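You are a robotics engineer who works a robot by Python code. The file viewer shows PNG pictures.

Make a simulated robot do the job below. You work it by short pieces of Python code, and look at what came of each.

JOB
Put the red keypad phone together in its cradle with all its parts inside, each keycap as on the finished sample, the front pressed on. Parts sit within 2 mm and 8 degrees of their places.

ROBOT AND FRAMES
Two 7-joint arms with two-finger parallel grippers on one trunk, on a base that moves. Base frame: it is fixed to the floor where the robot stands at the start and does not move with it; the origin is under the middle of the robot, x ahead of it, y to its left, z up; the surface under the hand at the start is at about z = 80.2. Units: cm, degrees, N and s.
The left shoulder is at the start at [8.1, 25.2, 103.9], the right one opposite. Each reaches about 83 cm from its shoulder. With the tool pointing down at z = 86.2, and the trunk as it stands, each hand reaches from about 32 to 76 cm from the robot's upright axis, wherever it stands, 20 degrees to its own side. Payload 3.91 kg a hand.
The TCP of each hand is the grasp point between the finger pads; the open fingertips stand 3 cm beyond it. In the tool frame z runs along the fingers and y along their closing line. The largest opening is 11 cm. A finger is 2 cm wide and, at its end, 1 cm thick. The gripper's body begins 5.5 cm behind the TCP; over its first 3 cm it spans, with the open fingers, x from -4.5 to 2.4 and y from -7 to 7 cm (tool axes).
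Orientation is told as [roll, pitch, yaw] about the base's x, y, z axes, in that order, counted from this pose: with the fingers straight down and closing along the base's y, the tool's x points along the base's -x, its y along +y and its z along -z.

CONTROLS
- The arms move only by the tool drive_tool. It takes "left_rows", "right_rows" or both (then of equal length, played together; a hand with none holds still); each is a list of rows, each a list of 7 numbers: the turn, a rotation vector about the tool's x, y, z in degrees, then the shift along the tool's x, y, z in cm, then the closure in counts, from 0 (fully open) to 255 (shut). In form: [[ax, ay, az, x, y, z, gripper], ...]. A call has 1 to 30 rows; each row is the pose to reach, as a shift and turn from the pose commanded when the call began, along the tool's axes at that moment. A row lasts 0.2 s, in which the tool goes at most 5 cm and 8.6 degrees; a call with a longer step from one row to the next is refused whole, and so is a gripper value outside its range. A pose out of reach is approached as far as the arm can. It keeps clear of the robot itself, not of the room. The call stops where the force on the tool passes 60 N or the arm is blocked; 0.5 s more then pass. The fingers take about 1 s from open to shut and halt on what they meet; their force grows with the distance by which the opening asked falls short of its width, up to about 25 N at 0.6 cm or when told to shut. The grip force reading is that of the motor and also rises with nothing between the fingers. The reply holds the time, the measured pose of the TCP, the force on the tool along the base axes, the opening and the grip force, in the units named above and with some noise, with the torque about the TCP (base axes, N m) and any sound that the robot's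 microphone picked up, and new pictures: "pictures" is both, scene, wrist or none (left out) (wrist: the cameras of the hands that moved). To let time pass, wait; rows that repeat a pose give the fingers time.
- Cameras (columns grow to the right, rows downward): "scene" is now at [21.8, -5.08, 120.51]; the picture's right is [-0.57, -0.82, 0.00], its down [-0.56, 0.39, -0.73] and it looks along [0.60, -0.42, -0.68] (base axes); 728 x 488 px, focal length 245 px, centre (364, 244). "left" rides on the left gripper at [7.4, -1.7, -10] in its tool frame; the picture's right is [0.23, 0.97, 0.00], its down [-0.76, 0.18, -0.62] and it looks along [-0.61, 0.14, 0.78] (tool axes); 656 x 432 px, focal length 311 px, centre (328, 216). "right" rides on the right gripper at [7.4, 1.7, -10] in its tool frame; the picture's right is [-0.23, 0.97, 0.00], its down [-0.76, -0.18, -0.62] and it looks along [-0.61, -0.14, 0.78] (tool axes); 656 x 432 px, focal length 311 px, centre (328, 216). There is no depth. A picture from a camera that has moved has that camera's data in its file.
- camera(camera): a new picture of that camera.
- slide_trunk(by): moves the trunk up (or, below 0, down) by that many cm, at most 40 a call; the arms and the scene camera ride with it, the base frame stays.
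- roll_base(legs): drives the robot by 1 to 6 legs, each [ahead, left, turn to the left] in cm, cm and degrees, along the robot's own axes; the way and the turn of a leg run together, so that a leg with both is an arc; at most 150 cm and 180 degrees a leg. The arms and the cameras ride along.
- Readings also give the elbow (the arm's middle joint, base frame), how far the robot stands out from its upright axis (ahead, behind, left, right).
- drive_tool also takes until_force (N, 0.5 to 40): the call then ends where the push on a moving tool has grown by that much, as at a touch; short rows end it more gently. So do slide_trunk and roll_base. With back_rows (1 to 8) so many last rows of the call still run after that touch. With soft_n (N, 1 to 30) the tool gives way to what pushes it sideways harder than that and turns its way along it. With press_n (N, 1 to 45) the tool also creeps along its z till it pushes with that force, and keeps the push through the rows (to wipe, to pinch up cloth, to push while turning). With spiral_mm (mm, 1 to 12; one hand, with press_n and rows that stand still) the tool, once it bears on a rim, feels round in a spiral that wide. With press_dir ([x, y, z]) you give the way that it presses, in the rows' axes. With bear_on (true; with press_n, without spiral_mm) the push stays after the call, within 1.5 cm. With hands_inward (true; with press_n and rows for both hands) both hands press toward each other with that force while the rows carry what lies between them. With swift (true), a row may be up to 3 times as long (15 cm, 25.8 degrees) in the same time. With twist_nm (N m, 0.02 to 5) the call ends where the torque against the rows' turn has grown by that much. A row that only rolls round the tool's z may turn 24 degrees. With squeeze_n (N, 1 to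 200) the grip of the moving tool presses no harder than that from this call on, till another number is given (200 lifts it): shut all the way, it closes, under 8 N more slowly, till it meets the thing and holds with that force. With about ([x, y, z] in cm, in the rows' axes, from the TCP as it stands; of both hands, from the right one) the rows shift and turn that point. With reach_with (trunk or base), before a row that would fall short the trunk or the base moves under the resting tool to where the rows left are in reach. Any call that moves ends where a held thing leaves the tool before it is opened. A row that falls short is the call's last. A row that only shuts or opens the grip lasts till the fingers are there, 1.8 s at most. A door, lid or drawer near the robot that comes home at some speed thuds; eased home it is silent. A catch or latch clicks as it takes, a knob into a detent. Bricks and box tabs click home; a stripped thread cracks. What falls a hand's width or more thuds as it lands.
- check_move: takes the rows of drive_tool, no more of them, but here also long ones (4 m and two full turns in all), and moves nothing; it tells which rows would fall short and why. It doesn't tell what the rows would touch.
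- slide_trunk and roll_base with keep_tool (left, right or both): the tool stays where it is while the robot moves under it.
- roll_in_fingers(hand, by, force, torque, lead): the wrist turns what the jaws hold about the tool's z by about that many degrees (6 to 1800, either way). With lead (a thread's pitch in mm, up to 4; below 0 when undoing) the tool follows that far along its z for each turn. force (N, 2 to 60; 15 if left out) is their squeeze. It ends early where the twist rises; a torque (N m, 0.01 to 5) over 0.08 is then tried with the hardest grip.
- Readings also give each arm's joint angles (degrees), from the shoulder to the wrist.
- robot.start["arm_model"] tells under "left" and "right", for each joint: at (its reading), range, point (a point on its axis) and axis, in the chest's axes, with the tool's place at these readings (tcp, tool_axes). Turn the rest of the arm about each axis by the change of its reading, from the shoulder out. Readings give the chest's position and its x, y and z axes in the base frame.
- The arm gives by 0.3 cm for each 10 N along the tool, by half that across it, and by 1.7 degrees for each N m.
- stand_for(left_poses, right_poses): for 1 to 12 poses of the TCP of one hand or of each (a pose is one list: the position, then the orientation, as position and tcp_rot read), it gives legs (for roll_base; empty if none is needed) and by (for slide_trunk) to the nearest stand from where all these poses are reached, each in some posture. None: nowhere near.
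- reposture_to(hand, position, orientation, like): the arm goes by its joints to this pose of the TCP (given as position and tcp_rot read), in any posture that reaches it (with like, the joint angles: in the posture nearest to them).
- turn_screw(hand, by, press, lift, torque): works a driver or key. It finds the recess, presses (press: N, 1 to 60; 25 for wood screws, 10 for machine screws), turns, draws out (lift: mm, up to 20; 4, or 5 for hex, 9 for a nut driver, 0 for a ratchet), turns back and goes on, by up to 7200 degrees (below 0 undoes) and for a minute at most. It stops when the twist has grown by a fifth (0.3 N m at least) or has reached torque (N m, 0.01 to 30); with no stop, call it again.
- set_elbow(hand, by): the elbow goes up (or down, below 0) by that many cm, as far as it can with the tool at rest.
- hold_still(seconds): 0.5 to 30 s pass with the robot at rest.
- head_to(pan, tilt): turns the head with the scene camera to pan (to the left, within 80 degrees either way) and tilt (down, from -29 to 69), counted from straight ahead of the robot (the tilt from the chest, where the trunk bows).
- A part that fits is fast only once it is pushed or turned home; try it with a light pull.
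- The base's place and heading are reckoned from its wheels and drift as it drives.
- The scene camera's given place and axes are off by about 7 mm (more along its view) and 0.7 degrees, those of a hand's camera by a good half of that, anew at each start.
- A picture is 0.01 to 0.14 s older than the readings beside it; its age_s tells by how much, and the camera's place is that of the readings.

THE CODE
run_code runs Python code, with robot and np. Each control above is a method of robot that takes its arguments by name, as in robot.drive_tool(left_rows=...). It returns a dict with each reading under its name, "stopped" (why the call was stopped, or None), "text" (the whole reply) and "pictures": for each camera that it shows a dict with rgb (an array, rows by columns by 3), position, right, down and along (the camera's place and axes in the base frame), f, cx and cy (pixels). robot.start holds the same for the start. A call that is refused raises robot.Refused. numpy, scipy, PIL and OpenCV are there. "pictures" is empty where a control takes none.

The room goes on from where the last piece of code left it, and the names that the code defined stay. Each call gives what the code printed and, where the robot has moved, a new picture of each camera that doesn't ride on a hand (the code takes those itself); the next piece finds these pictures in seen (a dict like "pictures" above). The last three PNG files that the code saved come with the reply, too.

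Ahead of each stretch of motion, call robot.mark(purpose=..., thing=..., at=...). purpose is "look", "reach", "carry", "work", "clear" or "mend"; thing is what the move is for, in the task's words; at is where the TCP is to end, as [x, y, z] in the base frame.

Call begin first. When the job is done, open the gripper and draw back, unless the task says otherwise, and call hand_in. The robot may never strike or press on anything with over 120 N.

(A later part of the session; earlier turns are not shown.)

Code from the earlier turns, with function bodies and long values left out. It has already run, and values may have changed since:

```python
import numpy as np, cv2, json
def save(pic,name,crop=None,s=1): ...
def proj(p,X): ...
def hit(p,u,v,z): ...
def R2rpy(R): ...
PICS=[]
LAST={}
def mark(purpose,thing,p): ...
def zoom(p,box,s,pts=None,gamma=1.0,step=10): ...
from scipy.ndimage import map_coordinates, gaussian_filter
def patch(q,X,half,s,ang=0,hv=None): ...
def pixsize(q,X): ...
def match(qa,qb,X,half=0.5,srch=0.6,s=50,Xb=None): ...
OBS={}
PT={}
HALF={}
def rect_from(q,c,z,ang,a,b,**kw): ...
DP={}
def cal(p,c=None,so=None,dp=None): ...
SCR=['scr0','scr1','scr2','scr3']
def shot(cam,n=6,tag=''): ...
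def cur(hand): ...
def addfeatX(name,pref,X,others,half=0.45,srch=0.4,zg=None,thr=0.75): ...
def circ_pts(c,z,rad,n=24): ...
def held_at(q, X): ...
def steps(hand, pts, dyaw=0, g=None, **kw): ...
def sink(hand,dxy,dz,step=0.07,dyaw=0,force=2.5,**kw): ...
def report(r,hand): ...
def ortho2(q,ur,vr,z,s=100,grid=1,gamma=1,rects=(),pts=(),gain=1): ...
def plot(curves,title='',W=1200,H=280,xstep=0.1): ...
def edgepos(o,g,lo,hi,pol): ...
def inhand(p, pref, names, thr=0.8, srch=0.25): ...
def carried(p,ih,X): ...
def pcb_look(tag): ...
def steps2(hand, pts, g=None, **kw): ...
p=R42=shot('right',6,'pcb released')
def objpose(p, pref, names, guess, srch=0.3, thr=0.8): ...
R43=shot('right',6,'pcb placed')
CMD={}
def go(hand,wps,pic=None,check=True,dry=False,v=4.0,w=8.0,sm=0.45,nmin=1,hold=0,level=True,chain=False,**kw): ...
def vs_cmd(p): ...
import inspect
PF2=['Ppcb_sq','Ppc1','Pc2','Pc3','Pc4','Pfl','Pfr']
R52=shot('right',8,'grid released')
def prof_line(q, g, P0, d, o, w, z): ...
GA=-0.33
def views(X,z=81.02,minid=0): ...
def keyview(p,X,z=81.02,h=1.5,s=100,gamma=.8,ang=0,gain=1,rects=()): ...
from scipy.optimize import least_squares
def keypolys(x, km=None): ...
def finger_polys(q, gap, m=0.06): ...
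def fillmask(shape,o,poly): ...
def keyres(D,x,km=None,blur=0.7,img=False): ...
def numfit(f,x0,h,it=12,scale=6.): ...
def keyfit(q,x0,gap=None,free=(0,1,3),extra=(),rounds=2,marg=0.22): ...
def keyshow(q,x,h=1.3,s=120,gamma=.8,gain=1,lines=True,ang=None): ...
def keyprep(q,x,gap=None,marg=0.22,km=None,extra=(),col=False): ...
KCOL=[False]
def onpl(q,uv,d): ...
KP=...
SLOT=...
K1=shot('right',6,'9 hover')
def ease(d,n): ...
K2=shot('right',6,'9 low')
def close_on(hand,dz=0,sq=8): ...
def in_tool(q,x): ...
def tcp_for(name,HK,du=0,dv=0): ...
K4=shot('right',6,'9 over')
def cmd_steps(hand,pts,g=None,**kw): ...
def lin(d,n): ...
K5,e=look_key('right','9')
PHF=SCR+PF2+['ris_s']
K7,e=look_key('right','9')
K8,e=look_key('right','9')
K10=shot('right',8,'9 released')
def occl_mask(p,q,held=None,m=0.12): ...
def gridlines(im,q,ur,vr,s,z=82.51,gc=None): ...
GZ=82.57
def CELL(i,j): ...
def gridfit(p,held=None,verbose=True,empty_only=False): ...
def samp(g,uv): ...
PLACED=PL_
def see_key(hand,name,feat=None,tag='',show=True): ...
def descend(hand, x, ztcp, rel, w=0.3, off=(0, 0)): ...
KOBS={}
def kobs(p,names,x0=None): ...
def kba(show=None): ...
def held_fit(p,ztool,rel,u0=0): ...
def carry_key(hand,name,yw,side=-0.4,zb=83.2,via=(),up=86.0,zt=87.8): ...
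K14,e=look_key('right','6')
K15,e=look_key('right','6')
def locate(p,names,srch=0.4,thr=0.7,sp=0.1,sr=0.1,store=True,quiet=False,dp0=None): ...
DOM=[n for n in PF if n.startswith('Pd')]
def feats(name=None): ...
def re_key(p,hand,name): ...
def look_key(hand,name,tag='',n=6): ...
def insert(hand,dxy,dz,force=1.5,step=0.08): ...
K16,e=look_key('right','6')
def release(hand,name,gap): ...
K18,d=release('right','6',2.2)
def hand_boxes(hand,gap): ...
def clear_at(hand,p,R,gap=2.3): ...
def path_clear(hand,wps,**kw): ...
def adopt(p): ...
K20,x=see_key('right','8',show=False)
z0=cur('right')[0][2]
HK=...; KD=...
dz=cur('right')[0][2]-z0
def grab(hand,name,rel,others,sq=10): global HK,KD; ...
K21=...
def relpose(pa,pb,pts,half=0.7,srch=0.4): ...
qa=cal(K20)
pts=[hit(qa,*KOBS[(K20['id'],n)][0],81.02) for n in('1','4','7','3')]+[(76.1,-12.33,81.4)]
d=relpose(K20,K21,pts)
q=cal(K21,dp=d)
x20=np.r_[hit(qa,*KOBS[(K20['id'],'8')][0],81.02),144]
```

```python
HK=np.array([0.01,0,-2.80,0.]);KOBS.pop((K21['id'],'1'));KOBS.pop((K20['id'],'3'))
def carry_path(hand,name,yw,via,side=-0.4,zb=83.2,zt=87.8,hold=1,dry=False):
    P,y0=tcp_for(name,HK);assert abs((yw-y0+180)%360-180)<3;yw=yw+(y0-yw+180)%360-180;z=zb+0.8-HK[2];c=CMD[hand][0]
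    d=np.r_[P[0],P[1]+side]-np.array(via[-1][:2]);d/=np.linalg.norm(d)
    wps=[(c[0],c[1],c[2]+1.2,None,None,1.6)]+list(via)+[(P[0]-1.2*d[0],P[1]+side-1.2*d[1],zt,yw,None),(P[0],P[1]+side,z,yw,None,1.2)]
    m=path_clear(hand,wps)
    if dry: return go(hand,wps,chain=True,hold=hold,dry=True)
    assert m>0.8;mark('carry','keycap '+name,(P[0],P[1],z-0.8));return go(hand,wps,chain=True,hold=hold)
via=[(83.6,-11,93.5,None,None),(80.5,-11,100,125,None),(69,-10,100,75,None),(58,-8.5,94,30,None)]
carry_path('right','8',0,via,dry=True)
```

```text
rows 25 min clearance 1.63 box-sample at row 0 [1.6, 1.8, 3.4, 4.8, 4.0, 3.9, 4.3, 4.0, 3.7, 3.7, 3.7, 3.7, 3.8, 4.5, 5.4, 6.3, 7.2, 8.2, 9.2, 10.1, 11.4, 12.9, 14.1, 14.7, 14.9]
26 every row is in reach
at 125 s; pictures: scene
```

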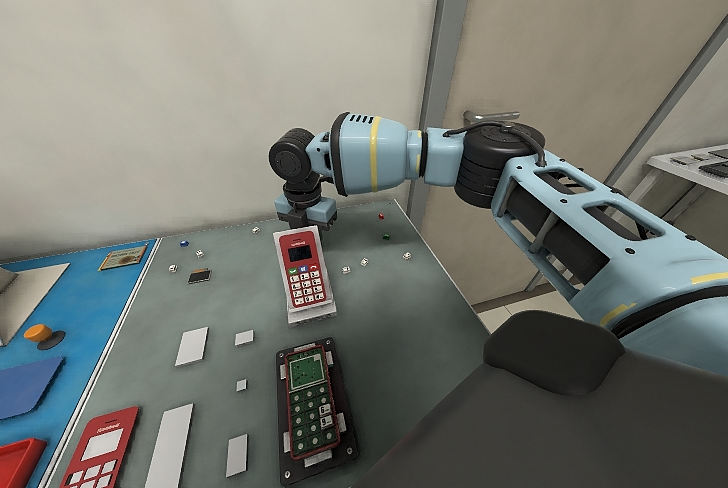

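```python
carry_path('right','8',0,via)
K22,e=look_key('right','8');save(K22,'b.png',s=1.5)
```

```text
rows 25 min clearance 1.63 box-sample at row 0 [1.6, 1.8, 3.4, 4.8, 4.0, 3.9, 4.3, 4.0, 3.7, 3.7, 3.7, 3.7, 3.8, 4.5, 5.4, 6.3, 7.2, 8.2, 9.2, 10.1, 11.4, 12.9, 14.1, 14.7, 14.9]
right t=130.5 p=[48.69 -6.52 86.78] rpy=[-0.32  0.14] yaw=-0.51 gap=1.27 gf=9.9 F=[ 0.4  0.2 -0.4] el=[ 64. -31. 116.] q=[149, 18, -105, 134, 104, -69, 129] 
located 85 dp [ 0.004  0.143  0.016  0.123 -0.167  0.179] n 4 rms 0.24 dropped ['Pd40']
  grid shift [-0.015  0.02 ] U [-0.01, -0.02, -0.02] V [0.02, 0.02, 0.02, 0.01, 0.03]
  tcp [48.69  -6.381 86.8  ] [-0.19 -0.02 -0.33] | to cell [ 0.054  0.33  -0.63 ] dyaw -0.00 | tcp-cmd [-0.055  0.083  0.   ] raw z 86.81
at 131 s; pictures: scene, b.png
```

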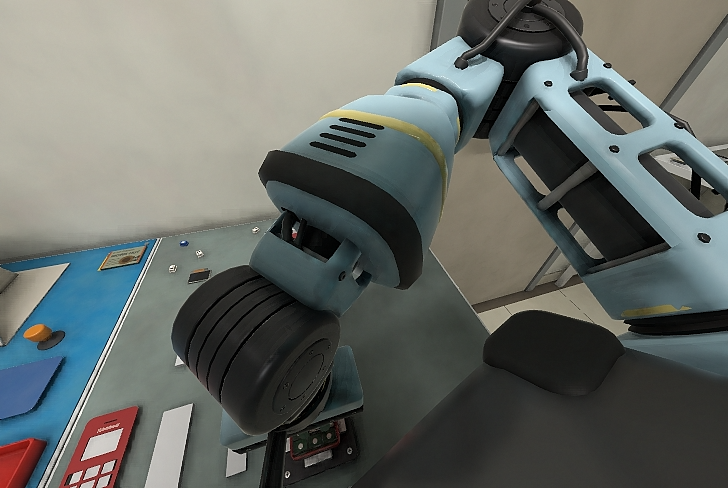

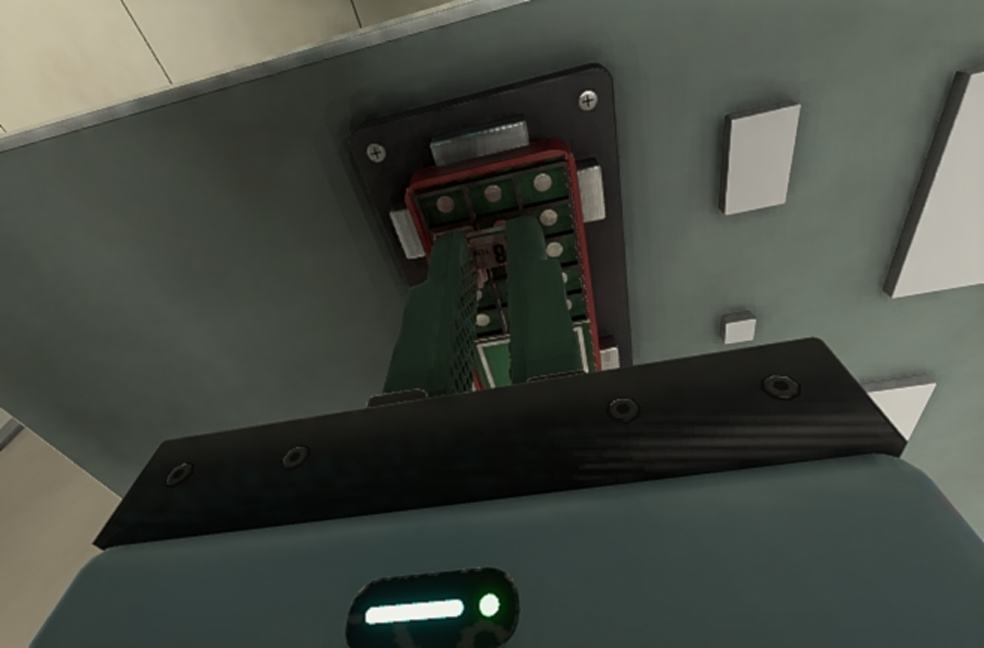

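```python
def feats(name=None):
    occ={SLOT[k] for k in PLACED}|({SLOT[name]} if name else set())
    return PHF+[n for n in DOM if (int(n[2]),int(n[3])) not in occ]
q=cal(K22)
for n in SCR+DOM+['ris_s','ris_b','Pfl','Pfr']:
    out=[]
    for i0 in sorted(OBS[n])[:1]+sorted(OBS[n])[-3:]:
        if i0==K22['id']: continue
        qa=cal(PICS[i0]);Y,c=match(qa,q,hit(qa,*OBS[n][i0],PT[n][2]),HALF.get(n,.45),.4,Xb=PT[n])
        if c>.5: out.append((i0,round(c,2),(Y-PT[n])[:2].round(2).tolist()))
    print(n,HALF.get(n),out)
ims=[keyview(p,PT[n],PT[n][2],h=.8,s=120,gamma=.7) for n in('scr0','scr1') for p in(PICS[24],K5,K10,K22)]
save(np.vstack([np.hstack(ims[:4]),np.hstack(ims[4:])]),'a.png')
```

```text
scr0 0.4 [(0, 0.85, [-0.01, -0.02]), (6, 0.86, [-0.01, -0.03]), (24, 0.52, [0.28, -0.09])]
scr1 0.4 [(0, 0.93, [-0.01, 0.01]), (72, 0.68, [-0.0, -0.0]), (76, 0.52, [-0.33, 0.03])]
scr2 0.4 []
scr3 0.4 []
Pd00 0.42 [(51, 0.6, [0.0, 0.19]), (78, 0.6, [-0.02, 0.13]), (79, 0.6, [-0.02, 0.14]), (80, 0.6, [-0.02, 0.15])]
Pd01 0.42 []
Pd02 0.42 [(51, 0.93, [-0.0, 0.0]), (79, 0.91, [0.0, 0.0]), (80, 0.91, [0.0, 0.0])]
Pd10 0.42 [(51, 0.58, [-0.09, 0.21]), (78, 0.57, [-0.06, 0.14]), (79, 0.58, [-0.05, 0.12]), (80, 0.58, [-0.05, 0.12])]
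Pd11 0.42 []
Pd12 0.42 [(51, 0.52, [0.09, 0.11]), (51, 0.52, [0.09, 0.11]), (52, 0.56, [0.05, 0.08])]
Pd20 0.42 [(51, 0.94, [-0.03, 0.01]), (51, 0.94, [-0.03, 0.01]), (52, 0.96, [-0.02, 0.0])]
Pd21 0.42 []
Pd22 0.42 []
Pd30 0.42 [(51, 0.97, [-0.05, 0.01]), (51, 0.97, [-0.05, 0.01]), (52, 0.93, [-0.05, 0.02])]
Pd31 0.42 [(51, 0.51, [-0.04, -0.03]), (51, 0.51, [-0.04, -0.03]), (52, 0.53, [-0.03, -0.02])]
Pd32 0.42 []
Pd40 0.42 [(51, 0.96, [-0.06, 0.02]), (51, 0.96, [-0.06, 0.02]), (52, 0.96, [-0.06, 0.02])]
Pd41 0.42 [(51, 0.92, [-0.04, 0.01]), (51, 0.92, [-0.04, 0.01]), (52, 0.95, [-0.03, 0.02])]
Pd42 0.42 [(51, 0.94, [-0.02, -0.01]), (51, 0.94, [-0.02, -0.01]), (52, 0.95, [-0.03, -0.02])]
ris_s 0.8 [(0, 0.98, [0.0, -0.01]), (79, 0.97, [-0.02, -0.01]), (80, 0.97, [-0.02, -0.01])]
ris_b None []
Pfl 0.35 [(51, 0.54, [0.0, 0.1]), (77, 0.66, [0.02, 0.09]), (78, 0.66, [0.02, 0.08]), (79, 0.73, [0.02, 0.08])]
Pfr 0.35 [(51, 0.6, [-0.01, 0.01]), (78, 0.71, [-0.0, 0.01]), (79, 0.66, [-0.0, 0.01]), (80, 0.67, [-0.0, 0.01])]
at 131 s; pictures: a.png
```

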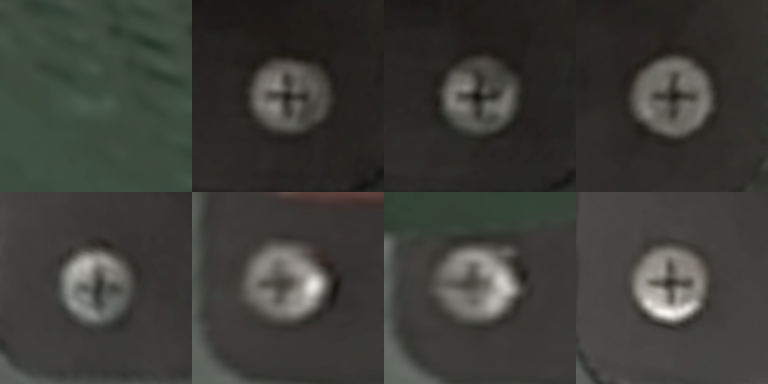

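```python
def synth(q,n,X,srch=0.35,s=50):
    half=0.4 if n.startswith('scr') else 0.42
    B=patch(q,X,half+srch,s);B=B.mean(2) if n.startswith('scr') else B@np.array([.5,0,.5]);B=B.astype(np.float32)
    N=int(round(2*half*s));o=(np.arange(N*4)+.5)/(4*s)-half;U,V=np.meshgrid(o,o);r_=np.hypot(U,V);sg=0.6*s*pixsize(q,X)
    if n.startswith('scr'): T=(r_<.335)*(1-.85*(((abs(U)<.035)|(abs(V)<.035))&(r_<.23)))
    else: T=(r_<.3)*1.
    T=gaussian_filter(cv2.resize(T.astype(np.float32),(N,N),interpolation=cv2.INTER_AREA),sg)
    # compress highlights
    top=np.percentile(B[B.shape[0]//2-20:B.shape[0]//2+20,B.shape[1]//2-20:B.shape[1]//2+20],75);B=np.minimum(B,top).astype(np.float32)
    C=cv2.matchTemplate(B,T,cv2.TM_CCOEFF_NORMED);i,j=np.unravel_index(C.argmax(),C.shape)
    if not(0<i<C.shape[0]-1 and 0<j<C.shape[1]-1): return None,0
    di=(C[i-1,j]-C[i+1,j])/(2*(C[i-1,j]-2*C[i,j]+C[i+1,j]));dj=(C[i,j-1]-C[i,j+1])/(2*(C[i,j-1]-2*C[i,j]+C[i,j+1]))
    return np.array([X[0]-(i+di-(C.shape[0]-1)/2)/s,X[1]-(j+dj-(C.shape[1]-1)/2)/s,X[2]]),float(C[i,j])
def visible(p,q,X,M,r=0.36):
    P=X+np.array([(0,0,0),(r,0,0),(-r,0,0),(0,r,0),(0,-r,0)]);uv=proj(q,P)
    if (X-q['position'])@q['along']<=0 or uv.min()<3 or uv[:,0].max()>652 or uv[:,1].max()>428: return False
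    return M is None or not M[uv[:,1].astype(int),uv[:,0].astype(int)].any()
SYN=SCR+DOM
src=inspect.getsource(locate).replace("""        if M is not None and M[int(uv[1]),int(uv[0])]: continue
""","""        if not visible(p,qb,PT[n],M,0.3): continue
        if n in SYN:
            Y,c=synth(qb,n,PT[n],srch)
            if c>0.88: X.append(PT[n]);U.append(proj(qb,Y));used.append(n)
            continue
""").replace("occl_mask(p,qb,m=0.15)","occl_mask(p,qb,held=held,m=0.03)").replace("dp0=None)","dp0=None,held=None)")
exec(src);LOCSRC=src
PHP=[R42,R43,R52,K1,K2,K4,K5,K7,K8,K10,K14,K15,K16,K18,K22];PL_=PLACED
for n in SYN:
    for i in list(OBS[n]):
        if i>=51 or (n,i)==('scr0',24): OBS[n].pop(i)
for p in PHP:
    PLACED={k:v for k,v in PL_.items() if (k=='9' and p['id']>=71) or (k=='6' and p['id']>=77)}
    q=cal(p);M=occl_mask(p,q,m=.03);out=[]
    for n in SYN:
        if visible(p,q,PT[n],M,.33):
            Y,c=synth(q,n,PT[n],0.2)
            if c>.88: OBS[n][p['id']]=proj(q,Y);out.append('%s(%.0f,%.0f)'%(n,*(100*(Y-PT[n])[:2])))
    print(p['id'],' '.join(out))
PLACED=PL_
```

```text
51 Pd00(-2,0) Pd01(-2,0) Pd02(-1,-1) Pd10(0,0) Pd11(0,0) Pd12(-0,-0) Pd20(-0,1) Pd21(-0,0) Pd22(-0,-0) Pd30(-1,0) Pd31(0,0) Pd32(-0,1) Pd40(-0,0) Pd41(0,0) Pd42(0,1)
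52 scr1(1,2) Pd00(-1,1) Pd01(-1,0) Pd02(-1,0) Pd10(-0,0) Pd11(-1,-0) Pd12(-0,1) Pd20(-0,-1) Pd21(-1,-0) Pd22(-1,1) Pd30(1,-0) Pd31(-0,-1) Pd32(-1,-0) Pd40(0,-0) Pd41(1,1) Pd42(-0,-0)
62 Pd00(-1,3) Pd01(-0,1) Pd02(1,-1) Pd10(1,0) Pd11(1,-1) Pd12(2,-1) Pd20(0,-0) Pd21(-0,-0) Pd22(1,0) Pd30(1,-1) Pd31(3,-0) Pd32(1,-1) Pd40(1,-1) Pd41(-0,-1) Pd42(2,-0)
63 scr2(-0,4) scr3(-1,-0)
64 
66 scr0(0,0) scr1(5,3) scr3(3,-1) Pd02(0,-1)
67 scr0(-1,-1) scr1(4,3) scr3(3,-1) Pd02(-0,-2) Pd12(0,-1)
69 scr0(2,0) scr1(5,2) scr3(2,-1) Pd02(0,-2) Pd12(1,-1)
70 scr0(2,-0) scr1(6,2) scr3(3,-1) Pd02(0,-1) Pd12(1,-1)
72 scr0(-0,0) scr3(2,-1) Pd02(0,-1) Pd31(-1,-2)
76 Pd00(-2,0) Pd01(-1,1) Pd02(1,-2) Pd10(-1,-1) Pd11(0,0) Pd12(2,-2) Pd20(-1,-1)
77 Pd00(-2,1) Pd01(-1,2) Pd02(0,-2) Pd10(-2,-0) Pd11(-1,1) Pd12(2,-2)
78 Pd00(-1,1) Pd01(-0,2) Pd02(1,-2) Pd10(-1,-0) Pd12(2,-2)
80 Pd00(-2,1) Pd01(0,2) Pd02(0,-2) Pd10(-1,-0) Pd12(1,-2)
85 scr0(-1,-1) Pd40(-5,1) Pd41(-3,1) Pd42(-2,-0)
at 131 s; pictures: none, as the robot has not moved
```

```python
def localBA(pics,names,sx=0.03,sp=0.1,sr=0.1,verbose=True):
    ids=[p['id'] for p in pics];names=[n for n in names if sum(i in OBS[n] for i in ids)>=2];X0=np.array([PT[n] for n in names]);nl=len(names)
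    ob=[[k for k,n in enumerate(names) if i in OBS[n]] for i in ids];UV=[np.array([OBS[names[k]][i] for k in o]).reshape(-1,2) for i,o in zip(ids,ob)]
    def f(y):
        X=X0+y[:3*nl].reshape(-1,3);r=[y[:3*nl]/sx]
        for k,p in enumerate(pics):
            d=y[3*nl+6*k:][:6];r+=[d[:3]/sp,d[3:]/sr,(proj(cal(p,dp=d),X[ob[k]])-UV[k]).ravel()/0.18]
        return np.concatenate(r)
    s=least_squares(f,np.r_[np.zeros(3*nl),np.concatenate([DP.get(i,np.zeros(6)) for i in ids])],loss='soft_l1',f_scale=2)
    dX=s.x[:3*nl].reshape(-1,3)
    for k,n in enumerate(names): PT[n]=X0[k]+dX[k]
    for k,p in enumerate(pics):
        old=cal(p)['tp'];DP[p['id']]=s.x[3*nl+6*k:][:6];res=proj(cal(p),(X0+dX)[ob[k]])-UV[k]
        if verbose: print(p['id'],len(ob[k]),'rms %.2f'%np.sqrt((res**2).mean()),'dtcp',(cal(p)['tp']-old).round(3),[(names[j],e.round(1).tolist()) for j,e in zip(ob[k],res) if abs(e).max()>.5])
    if verbose: print({n:(100*dX[k]).round().astype(int).tolist() for k,n in enumerate(names)})
for n in('Pfl','Pfr'): OBS[n].pop(K22['id'],None)
q=cal(K22);Y,c=synth(q,'scr1',PT['scr1']);print(c,Y-PT['scr1']);OBS['scr1'][K22['id']]=proj(q,Y)
for n in('Pd30','Pd20','Pd02'):
    Y,c=synth(q,n,PT[n]);print(n,c,(Y-PT[n]).round(2))
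    if c>.88: OBS[n][K22['id']]=proj(q,Y)
localBA(PHP,SYN+PF2+['ris_s'])
def key_err(p,hand,name):
    q=cal(p);kb=held_at(q,(HK[0],HK[1],HK[2]-0.8));c=CELL(*SLOT[name]);d=gridfit(p,held=np.r_[held_at(q,HK[:3]),0])
    e=np.r_[c-kb[:2],GZ-kb[2]];print('  tcp',q['tp'].round(3),R2rpy(q['R']).round(2),'| to cell',e.round(3),'dyaw %.2f'%((GA-HK[3]-R2rpy(q['R'])[2]+180)%360-180),'| tcp-cmd',(q['tp']-CMD[hand][0]).round(3),'raw z',LAST['r'][hand+'_position'][2]);return e
def re_key(p,hand,name):
    locate(p,feats(name),thr=.75,held=np.r_[held_at(cal(p),HK[:3]),0]);return key_err(p,hand,name)
gridfit(K18);gridfit(K10)
e=key_err(K22,'right','8')
```

```text
0.8757882714271545 [0.0340301  0.01575817 0.        ]
Pd30 0.971372663974762 [-0.04  0.01  0.  ]
Pd20 0.9650509357452393 [-0.03  0.    0.  ]
Pd02 0.9591311812400818 [-0.01  0.01  0.  ]
51 23 rms 0.11 dtcp [ 0.002 -0.001  0.002] []
52 24 rms 0.14 dtcp [ 0.011  0.007 -0.005] []
62 19 rms 0.10 dtcp [-0.001  0.001  0.004] []
63 8 rms 0.11 dtcp [-0.021 -0.016 -0.013] []
64 7 rms 0.12 dtcp [-0.02  -0.026 -0.011] []
66 11 rms 0.05 dtcp [-0.007  0.003 -0.016] []
67 12 rms 0.05 dtcp [ 0.     0.012 -0.026] []
69 12 rms 0.09 dtcp [-0.016 -0.003  0.003] []
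70 12 rms 0.08 dtcp [-0.014 -0.003  0.006] []
72 10 rms 0.10 dtcp [-0.     0.008 -0.023] []
76 15 rms 0.08 dtcp [ 0.     0.009 -0.003] []
77 13 rms 0.08 dtcp [ 0.     0.005 -0.013] []
78 12 rms 0.08 dtcp [ 0.002  0.004 -0.007] []
80 11 rms 0.09 dtcp [ 0.003  0.002 -0.004] []
85 9 rms 0.09 dtcp [ 0.029 -0.011  0.007] []
{'scr0': [1, -1, 2], 'scr1': [5, 0, 2], 'scr3': [1, -2, 2], 'Pd00': [-1, 1, 0], 'Pd01': [1, 1, 2], 'Pd02': [0, -1, -1], 'Pd10': [-1, 0, -1], 'Pd11': [0, 0, 1], 'Pd12': [1, -1, -1], 'Pd20': [0, -1, 0], 'Pd21': [0, 0, 0], 'Pd22': [0, 0, 0], 'Pd30': [-1, 0, -1], 'Pd31': [0, -1, -2], 'Pd32': [0, -1, 0], 'Pd40': [-1, 0, -2], 'Pd41': [0, 0, -1], 'Pd42': [0, -1, 0], 'Ppcb_sq': [0, 0, -2], 'Ppc1': [-1, 0, -1], 'Pc2': [-1, 0, -1], 'Pc3': [0, 0, -1], 'Pc4': [0, 0, 0], 'Pfl': [0, 1, 0], 'Pfr': [0, -1, -1], 'ris_s': [0, -2, 0]}
  grid shift [ 0.005 -0.005] U [0.0, 0.01, 0.01, 0.14, 0.01, 0.0, 0.01] V [-0.01, -0.0, 0.0, -0.01, 0.06, 0.06, 0.04]
  grid shift [ 0.005 -0.005] U [-0.0, 0.01, 0.02, 0.04] V [0.0, -0.0]
  grid shift [0.01  0.005] U [0.02, 0.01, 0.0] V [0.01, 0.01, 0.01, -0.0, 0.02]
  tcp [48.719 -6.392 86.808] [-0.19  0.09 -0.38] | to cell [ 0.032  0.34  -0.638] dyaw 0.05 | tcp-cmd [-0.026  0.071  0.008] raw z 86.81
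at 131 s; pictures: none, as the robot has not moved
```

```python
GC=np.array([50.082,-6.072])
def bring(hand,e,above=0.12,hold=2,k=1.0):
    d=(e[0]*k,e[1]*k);dz=e[2]+above
    return cmd_steps(hand,[(*d,dz*0.35,0)]+[(*d,dz,0)]*(1+hold))
bring('right',e+[0.007,0,0])
K23,e=look_key('right','8')
```

```text
right t=131.4 p=[48.73 -6.13 86.43] rpy=[-0.23  0.06] yaw=-0.19 gap=1.27 gf=9.5 F=[ 1.1 -0.7  0.3] el=[ 64. -31. 116.] q=[149, 17, -106, 133, 103, -69, 128] 
   extra: {'right_mean force': [-0.04, -0.18, -0.4]}
   fk moved [ 0.047  0.397 -0.356] [ 0.09 -0.08  0.32] asked [ 0.039  0.34  -0.518  0.   ]
located 86 dp [ 0.078  0.097 -0.006  0.067 -0.047 -0.067] n 5 rms 0.08 dropped []
  grid shift [-0.005  0.015] U [0.0, -0.0] V [0.04, 0.01, 0.02, -0.0, 0.02]
  tcp [48.811 -6.029 86.421] [-0.16  0.02 -0.25] | to cell [-0.058 -0.025 -0.251] dyaw -0.08 | tcp-cmd [0.027 0.094 0.139] raw z 86.54
at 131 s; pictures: scene
```

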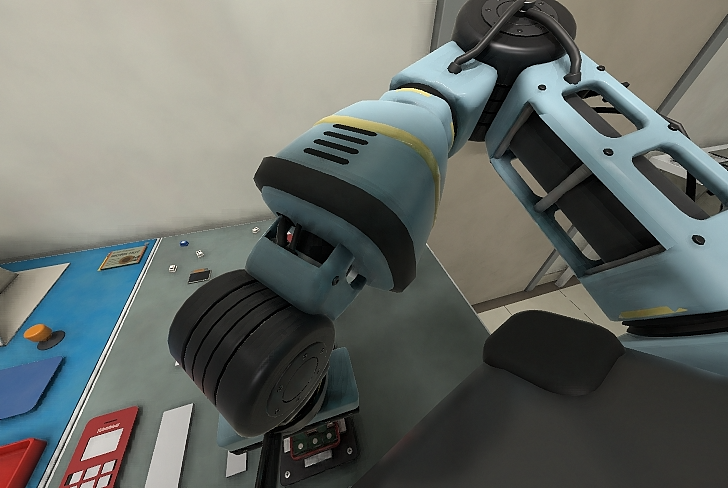

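```python
LOCSRC=LOCSRC.replace("if c>0.88:","if c>(0.82 if n in SCR else 0.88):");exec(LOCSRC)
e=re_key(K23,'right','8')
cmd_steps('right',[(e[0],e[1]+0.008,-0.11,0)]*3)
K24,e=look_key('right','8')
```

```text
located 86 dp [ 0.078  0.098 -0.006  0.068 -0.042 -0.074] n 6 rms 0.07 dropped []
  grid shift [0.   0.02] U [0.0, 0.0] V [0.04, 0.01, 0.02, -0.0, 0.02]
  tcp [48.812 -6.029 86.422] [-0.16  0.02 -0.26] | to cell [-0.058 -0.025 -0.252] dyaw -0.07 | tcp-cmd [0.028 0.094 0.14 ] raw z 86.54
right t=132.1 p=[48.78 -6.14 86.34] rpy=[-0.23  0.01] yaw=-0.25 gap=1.27 gf=10.0 F=[ 0.1 -0.2 -0.5] el=[ 64. -31. 116.] q=[149, 17, -106, 133, 103, -69, 129] 
   extra: {'right_mean force': [-0.33, -0.06, 0.16]}
   fk moved [ 0.043 -0.017 -0.083] [-0.01 -0.05 -0.07] asked [-0.058 -0.017 -0.11   0.   ]
located 87 dp [ 0.033  0.117 -0.011  0.049 -0.025 -0.022] n 6 rms 0.10 dropped []
  grid shift [0.    0.015] U [0.01, -0.0] V [0.03, 0.03, 0.02, -0.02, 0.01]
  tcp [48.809 -6.027 86.334] [-0.19 -0.01 -0.28] | to cell [-0.058 -0.026 -0.164] dyaw -0.05 | tcp-cmd [0.084 0.114 0.161] raw z 86.25
at 132 s; pictures: scene
```

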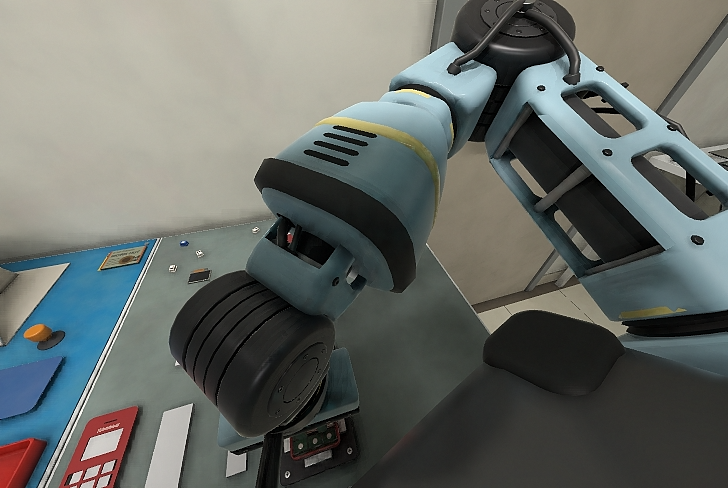

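```python
cmd_steps('right',[(0,-0.18,0,0),(0,0,-0.04,0),(0,0,-0.04,0)])
K25,e=look_key('right','8')
```

```text
right t=132.8 p=[48.71 -6.09 86.23] rpy=[-0.24 -0.  ] yaw=-0.34 gap=1.27 gf=10.3 F=[0.4 0.2 0.1] el=[ 64. -30. 116.] q=[148, 17, -106, 133, 103, -69, 129] 
   fk moved [-0.063  0.052 -0.114] [-0.01 -0.02 -0.08] asked [ 0.    0.   -0.04  0.  ]
located 88 dp [-0.016  0.087  0.008  0.093 -0.132 -0.019] n 6 rms 0.15 dropped []
  grid shift [0.01 0.01] U [0.02, 0.01] V [0.01, 0.0, 0.02]
  tcp [48.698 -6.005 86.239] [-0.15 -0.14 -0.36] | to cell [ 0.046 -0.05  -0.069] dyaw 0.03 | tcp-cmd [-0.027  0.136  0.107] raw z 86.24
at 133 s; pictures: scene
```

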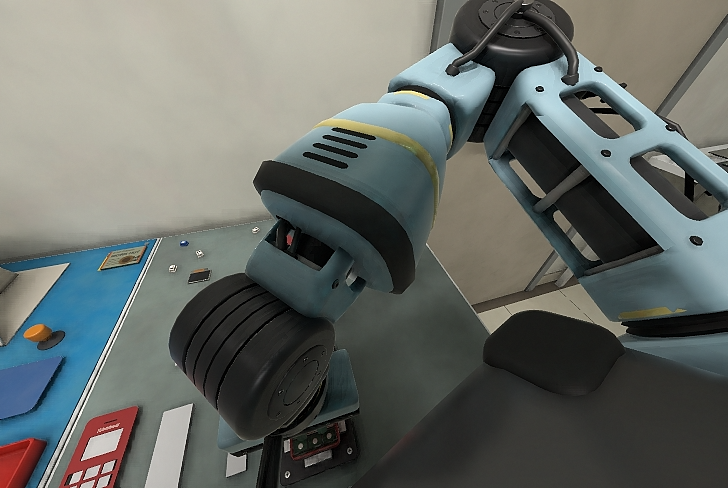

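```python
def slide_in(hand,d,n=3,hold=1,f=1.5):
    r=cmd_steps(hand,lin((d[0],d[1],0,0),n)+[(d[0],d[1],0,0)]*hold,press_n=f);return r
slide_in('right',(0.05,-0.04),2,2)
K26,e=look_key('right','8')
t,hk=held_fit(K26,HK[2],0,HK[0])
save(np.hstack([zoom(K25,(290,120,370,220),8,gamma=.6),zoom(K26,(290,120,370,220),8,gamma=.6)]),'a.png')
```

```text
right t=133.9 p=[48.76 -6.15 86.08] rpy=[-0.25  0.11] yaw=-0.34 gap=1.27 gf=9.7 F=[0.6 0.  1.8] el=[ 65. -30. 116.] q=[148, 17, -106, 133, 102, -69, 129] 
   extra: {'right_mean force': [0.2, 0.39, 0.22]}
   fk moved [ 0.043 -0.054 -0.15 ] [-0.01  0.12  0.  ] asked [ 0.05 -0.04  0.    0.  ]
located 89 dp [ 0.053  0.122  0.03   0.144 -0.2   -0.035] n 6 rms 0.21 dropped []
  grid shift [0.005 0.005] U [0.01, 0.01] V [0.01, 0.0, -0.0, 0.02, 0.01]
  tcp [48.81  -6.024 86.111] [-0.11 -0.08 -0.37] | to cell [-0.063 -0.034  0.059] dyaw 0.04 | tcp-cmd [ 0.034  0.157 -0.021] raw z 86.05
  held [ 0.041  0.    -2.8    0.   ] 4.8
at 134 s; pictures: scene, a.png
```

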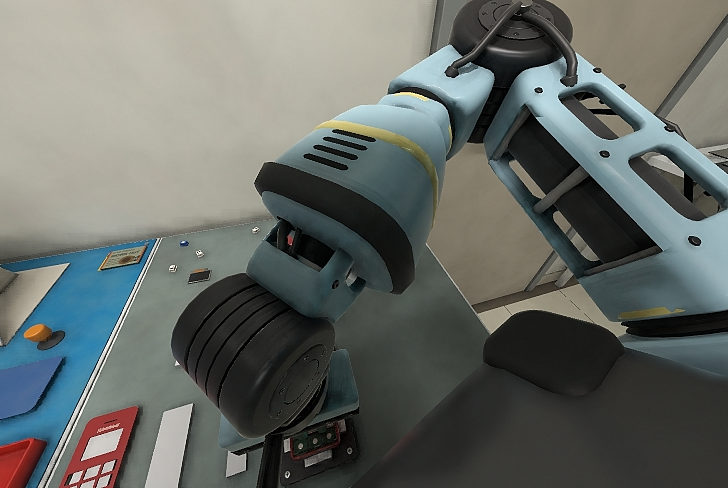

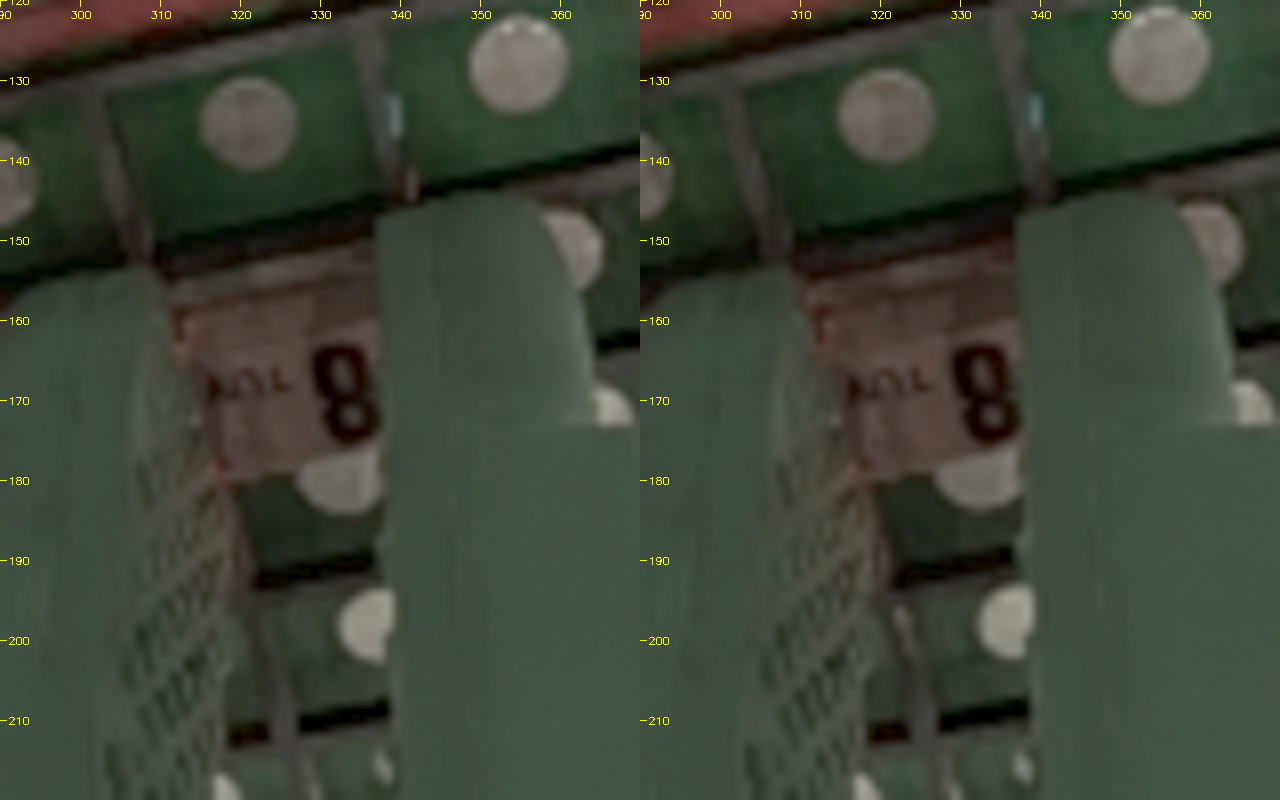

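```python
slide_in('right',(-0.07,-0.01),3,2)
K27,e=look_key('right','8')
save(np.hstack([zoom(K26,(290,120,370,220),8,gamma=.6),zoom(K27,(290,120,370,220),8,gamma=.6)]),'a.png')
```

```text
right t=135.0 p=[48.63 -6.17 86.08] rpy=[-0.22  0.06] yaw=-0.29 gap=1.27 gf=10.1 F=[ 1.  -0.4  2.5] el=[ 64. -30. 116.] q=[148, 17, -106, 133, 102, -69, 129] 
   extra: {'right_mean force': [0.13, 0.3, 1.03]}
   fk moved [-0.125 -0.021  0.004] [ 0.03 -0.06  0.05] asked [-0.07 -0.01  0.    0.  ]
located 90 dp [ 0.071  0.104  0.008 -0.031  0.018 -0.009] n 5 rms 0.25 dropped []
  grid shift [-0.05  -0.025] U [-0.05, -0.05] V [-0.04, -0.02, -0.02]
  tcp [48.702 -6.063 86.093] [-0.25  0.07 -0.3 ] | to cell [0.055 0.014 0.077] dyaw -0.03 | tcp-cmd [-0.004  0.128 -0.04 ] raw z 86.07
at 135 s; pictures: scene, a.png
```

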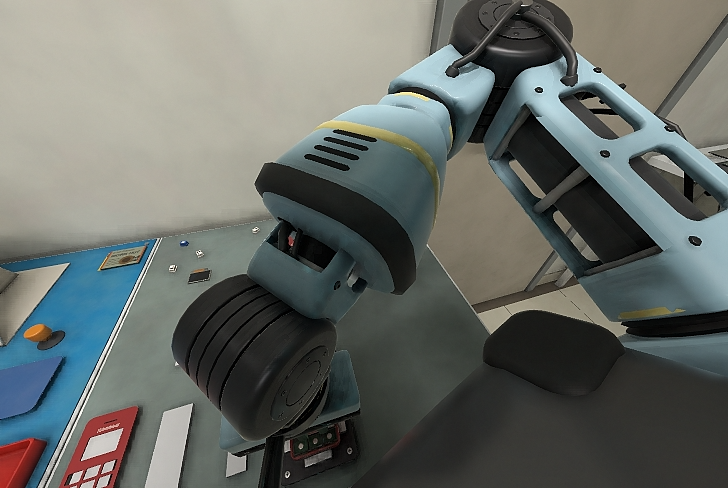

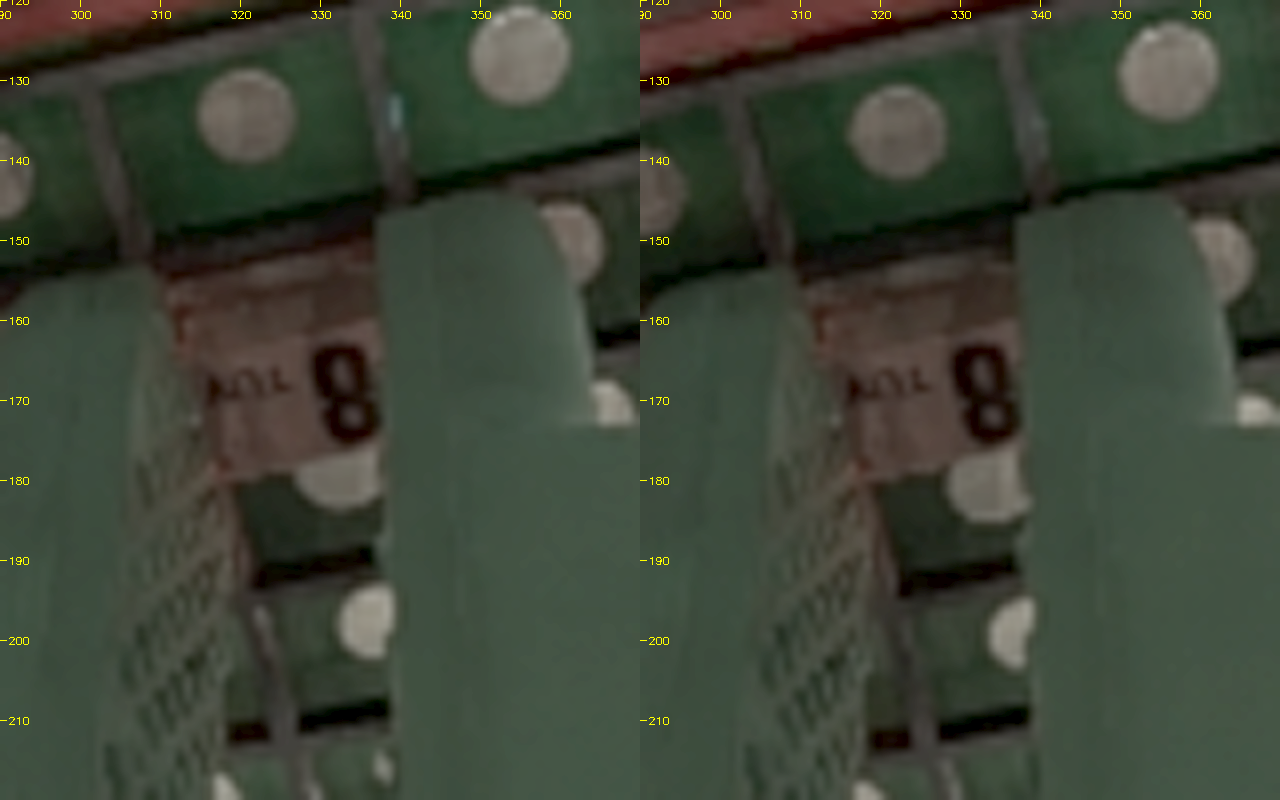

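```python
src=inspect.getsource(release).replace("def release(hand,name,gap):","def release(hand,name,gap,lift=0):").replace("grip(hand,gap)","(steps(hand,[(0,0,lift),(0,0,lift,gap)]) if lift else grip(hand,gap))");exec(src);RELSRC=src
K28,d=release('right','8',2.1,lift=0.06)
```

```text
right t=135.7 p=[48.69 -6.26 86.05] rpy=[-0.41  0.08] yaw=-0.75 gap=2.13 gf=0.2 F=[ 0.8 -1.1  0.8] el=[ 64. -31. 116.] q=[148, 17, -106, 133, 102, -69, 129] 
   fk moved [ 0.062 -0.092 -0.03 ] -0.47 asked [0.   0.   0.06 2.1 ] 0
located 91 dp [ 0.103  0.29   0.015  0.021 -0.008 -0.07 ] n 6 rms 0.14 dropped ['scr0', 'scr1', 'ris_s']
  grid shift [-0.05  0.07] U [-0.04, -0.04, -0.05] V [0.07, 0.07, 0.06, 0.08, -0.02, 0.08, 0.07]
  placed [48.733 -6.029 83.03  -0.374] 5.8 off cell [ 0.021 -0.034] tcp [48.796 -5.969 86.07 ] tcp-cmd [ 0.091  0.222 -0.062]
at 136 s; pictures: scene, a.png
```

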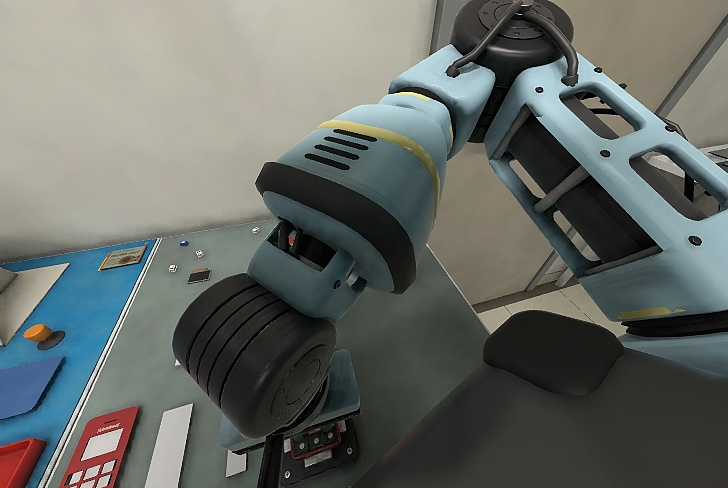

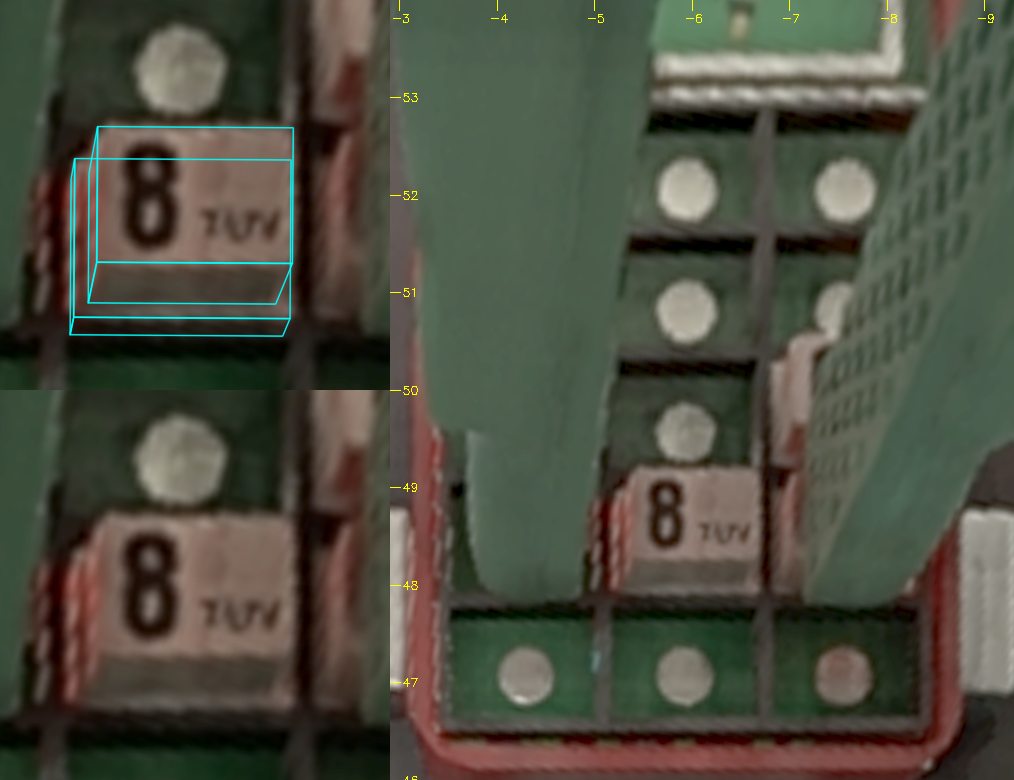

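```python
FIX=SCR+['ris_s']
def pcb_shift(p,verbose=True):
    q=cal(p);M=occl_mask(p,q,m=.03);occ={SLOT[k] for k in PLACED};out=[]
    for n in DOM+PF2:
        if (n in DOM and (int(n[2]),int(n[3])) in occ) or not visible(p,q,PT[n],M,.3): continue
        if n in DOM: Y,c=synth(q,n,PT[n],.35);c-=.08
        else: qa=cal(R42);Y,c=match(qa,q,hit(qa,*OBS[n][R42['id']],PT[n][2]),HALF.get(n,.45),.35,Xb=PT[n])
        if c>.8: out.append((n,Y-PT[n]))
    if verbose: print(' '.join('%s(%.0f,%.0f)'%(n,*(100*d[:2])) for n,d in out))
    return out
for p in(K25,K26,K27,K28):
    for n in DOM+PF2: OBS[n].pop(p['id'],None)
    locate(p,FIX,thr=.75,sp=.08,sr=.08);print(cal(p)['tp'].round(3));pcb_shift(p);gridfit(p)
ur,vr=(44.5,50),(-10.5,-1.5)
save(np.vstack([ortho2(cal(p),ur,vr,82.64,s=110,gamma=.6,gain=1.3,rects=[(52.55,-6.107,-0.2,6.3,2.9)]) for p in(K25,K28)]),'a.png')
```

```text
located 88 dp [-0.016  0.087  0.023  0.076 -0.092 -0.034] n 3 rms 0.19 dropped []
[48.697 -6.004 86.254]
Pd40(0,0) Pd41(1,0) Pd42(-0,-2)
  grid shift [0.01  0.005] U [0.03, 0.01] V [0.01, -0.0, 0.02]
located 89 dp [ 0.049  0.125  0.043  0.106 -0.151 -0.044] n 3 rms 0.32 dropped []
[48.805 -6.021 86.124]
Pd40(-1,1) Pd41(-0,-0) Pd42(-1,-2)
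  grid shift [0.005 0.005] U [0.01, 0.01] V [0.01, 0.0, -0.0, 0.02, 0.01]
located 90 dp [ 0.064  0.08  -0.015  0.013 -0.006 -0.021] n 2 rms 0.03 dropped []
[48.695 -6.087 86.07 ]
Pd40(-3,-3) Pd41(-2,-2) Pd42(-2,-4)
  grid shift [-0.065 -0.045] U [-0.07, -0.06] V [-0.05, -0.04, -0.05, -0.03]
located 91 dp [ 0.081  0.142  0.064  0.12  -0.144 -0.117] n 3 rms 0.28 dropped []
[48.774 -6.116 86.119]
Pd11(-0,-15) Pd21(4,-15) Pd40(-1,-15) Pd41(1,-15) Pd42(1,-15) Pc2(2,-14)
  grid shift [-0.03  -0.085] U [-0.02, -0.02, -0.03] V [-0.08, -0.08, 0.03, -0.08, -0.05, -0.08, -0.08, -0.09]
at 136 s; pictures: a.png
```

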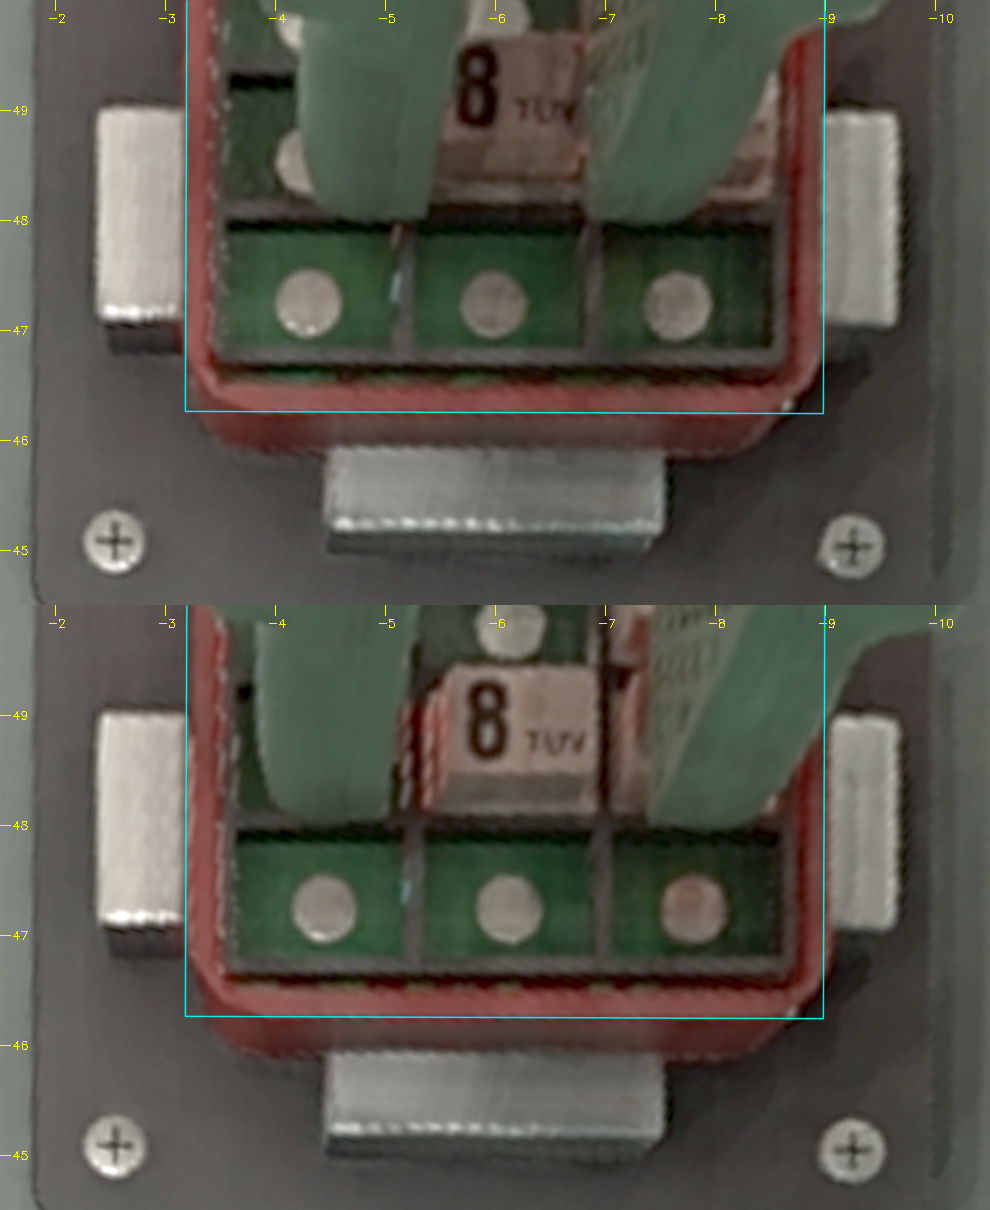

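```python
save(np.hstack([ortho2(cal(p),(44,60),(0,7),80.84,s=55,gamma=.8) for p in(K22,K14,R52)]),'a.png')
for p in(K22,K14,R52,K15): print(rect_from(cal(p),(49.03,3.4),80.84,0,2.1,1.0,hw=.3,pol=-1))
```

```text
(array([49.0475,  3.3855]), np.float64(-0.24069876230386902), {0: (1.892, -0.26, 0.001), 1: (1.857, -0.79, 0.006), 2: (1.075, -0.25, 0.001), 3: (1.104, -0.17, 0.002)})
(array([49.0785,  3.406 ]), np.float64(-0.4068862683948933), {0: (1.897, 0.17, 0.002), 1: (1.8, -0.0, 0.0), 2: (1.105, -0.42, 0.0), 3: (1.093, -0.5, 0.005)})
(array([49.0785,  3.4   ]), np.float64(-0.24468277945619335), {0: (1.897, 0.35, 0.003), 1: (1.8, -0.0, 0.0), 2: (1.098, -0.29, 0.001), 3: (1.098, -0.29, 0.001)})
(array([49.0785,  3.393 ]), np.float64(-0.402500730922912), {0: (1.897, 0.26, 0.001), 1: (1.8, -0.0, 0.0), 2: (1.091, -0.5, 0.001), 3: (1.105, -0.42, 0.0)})
at 136 s; pictures: a.png
```

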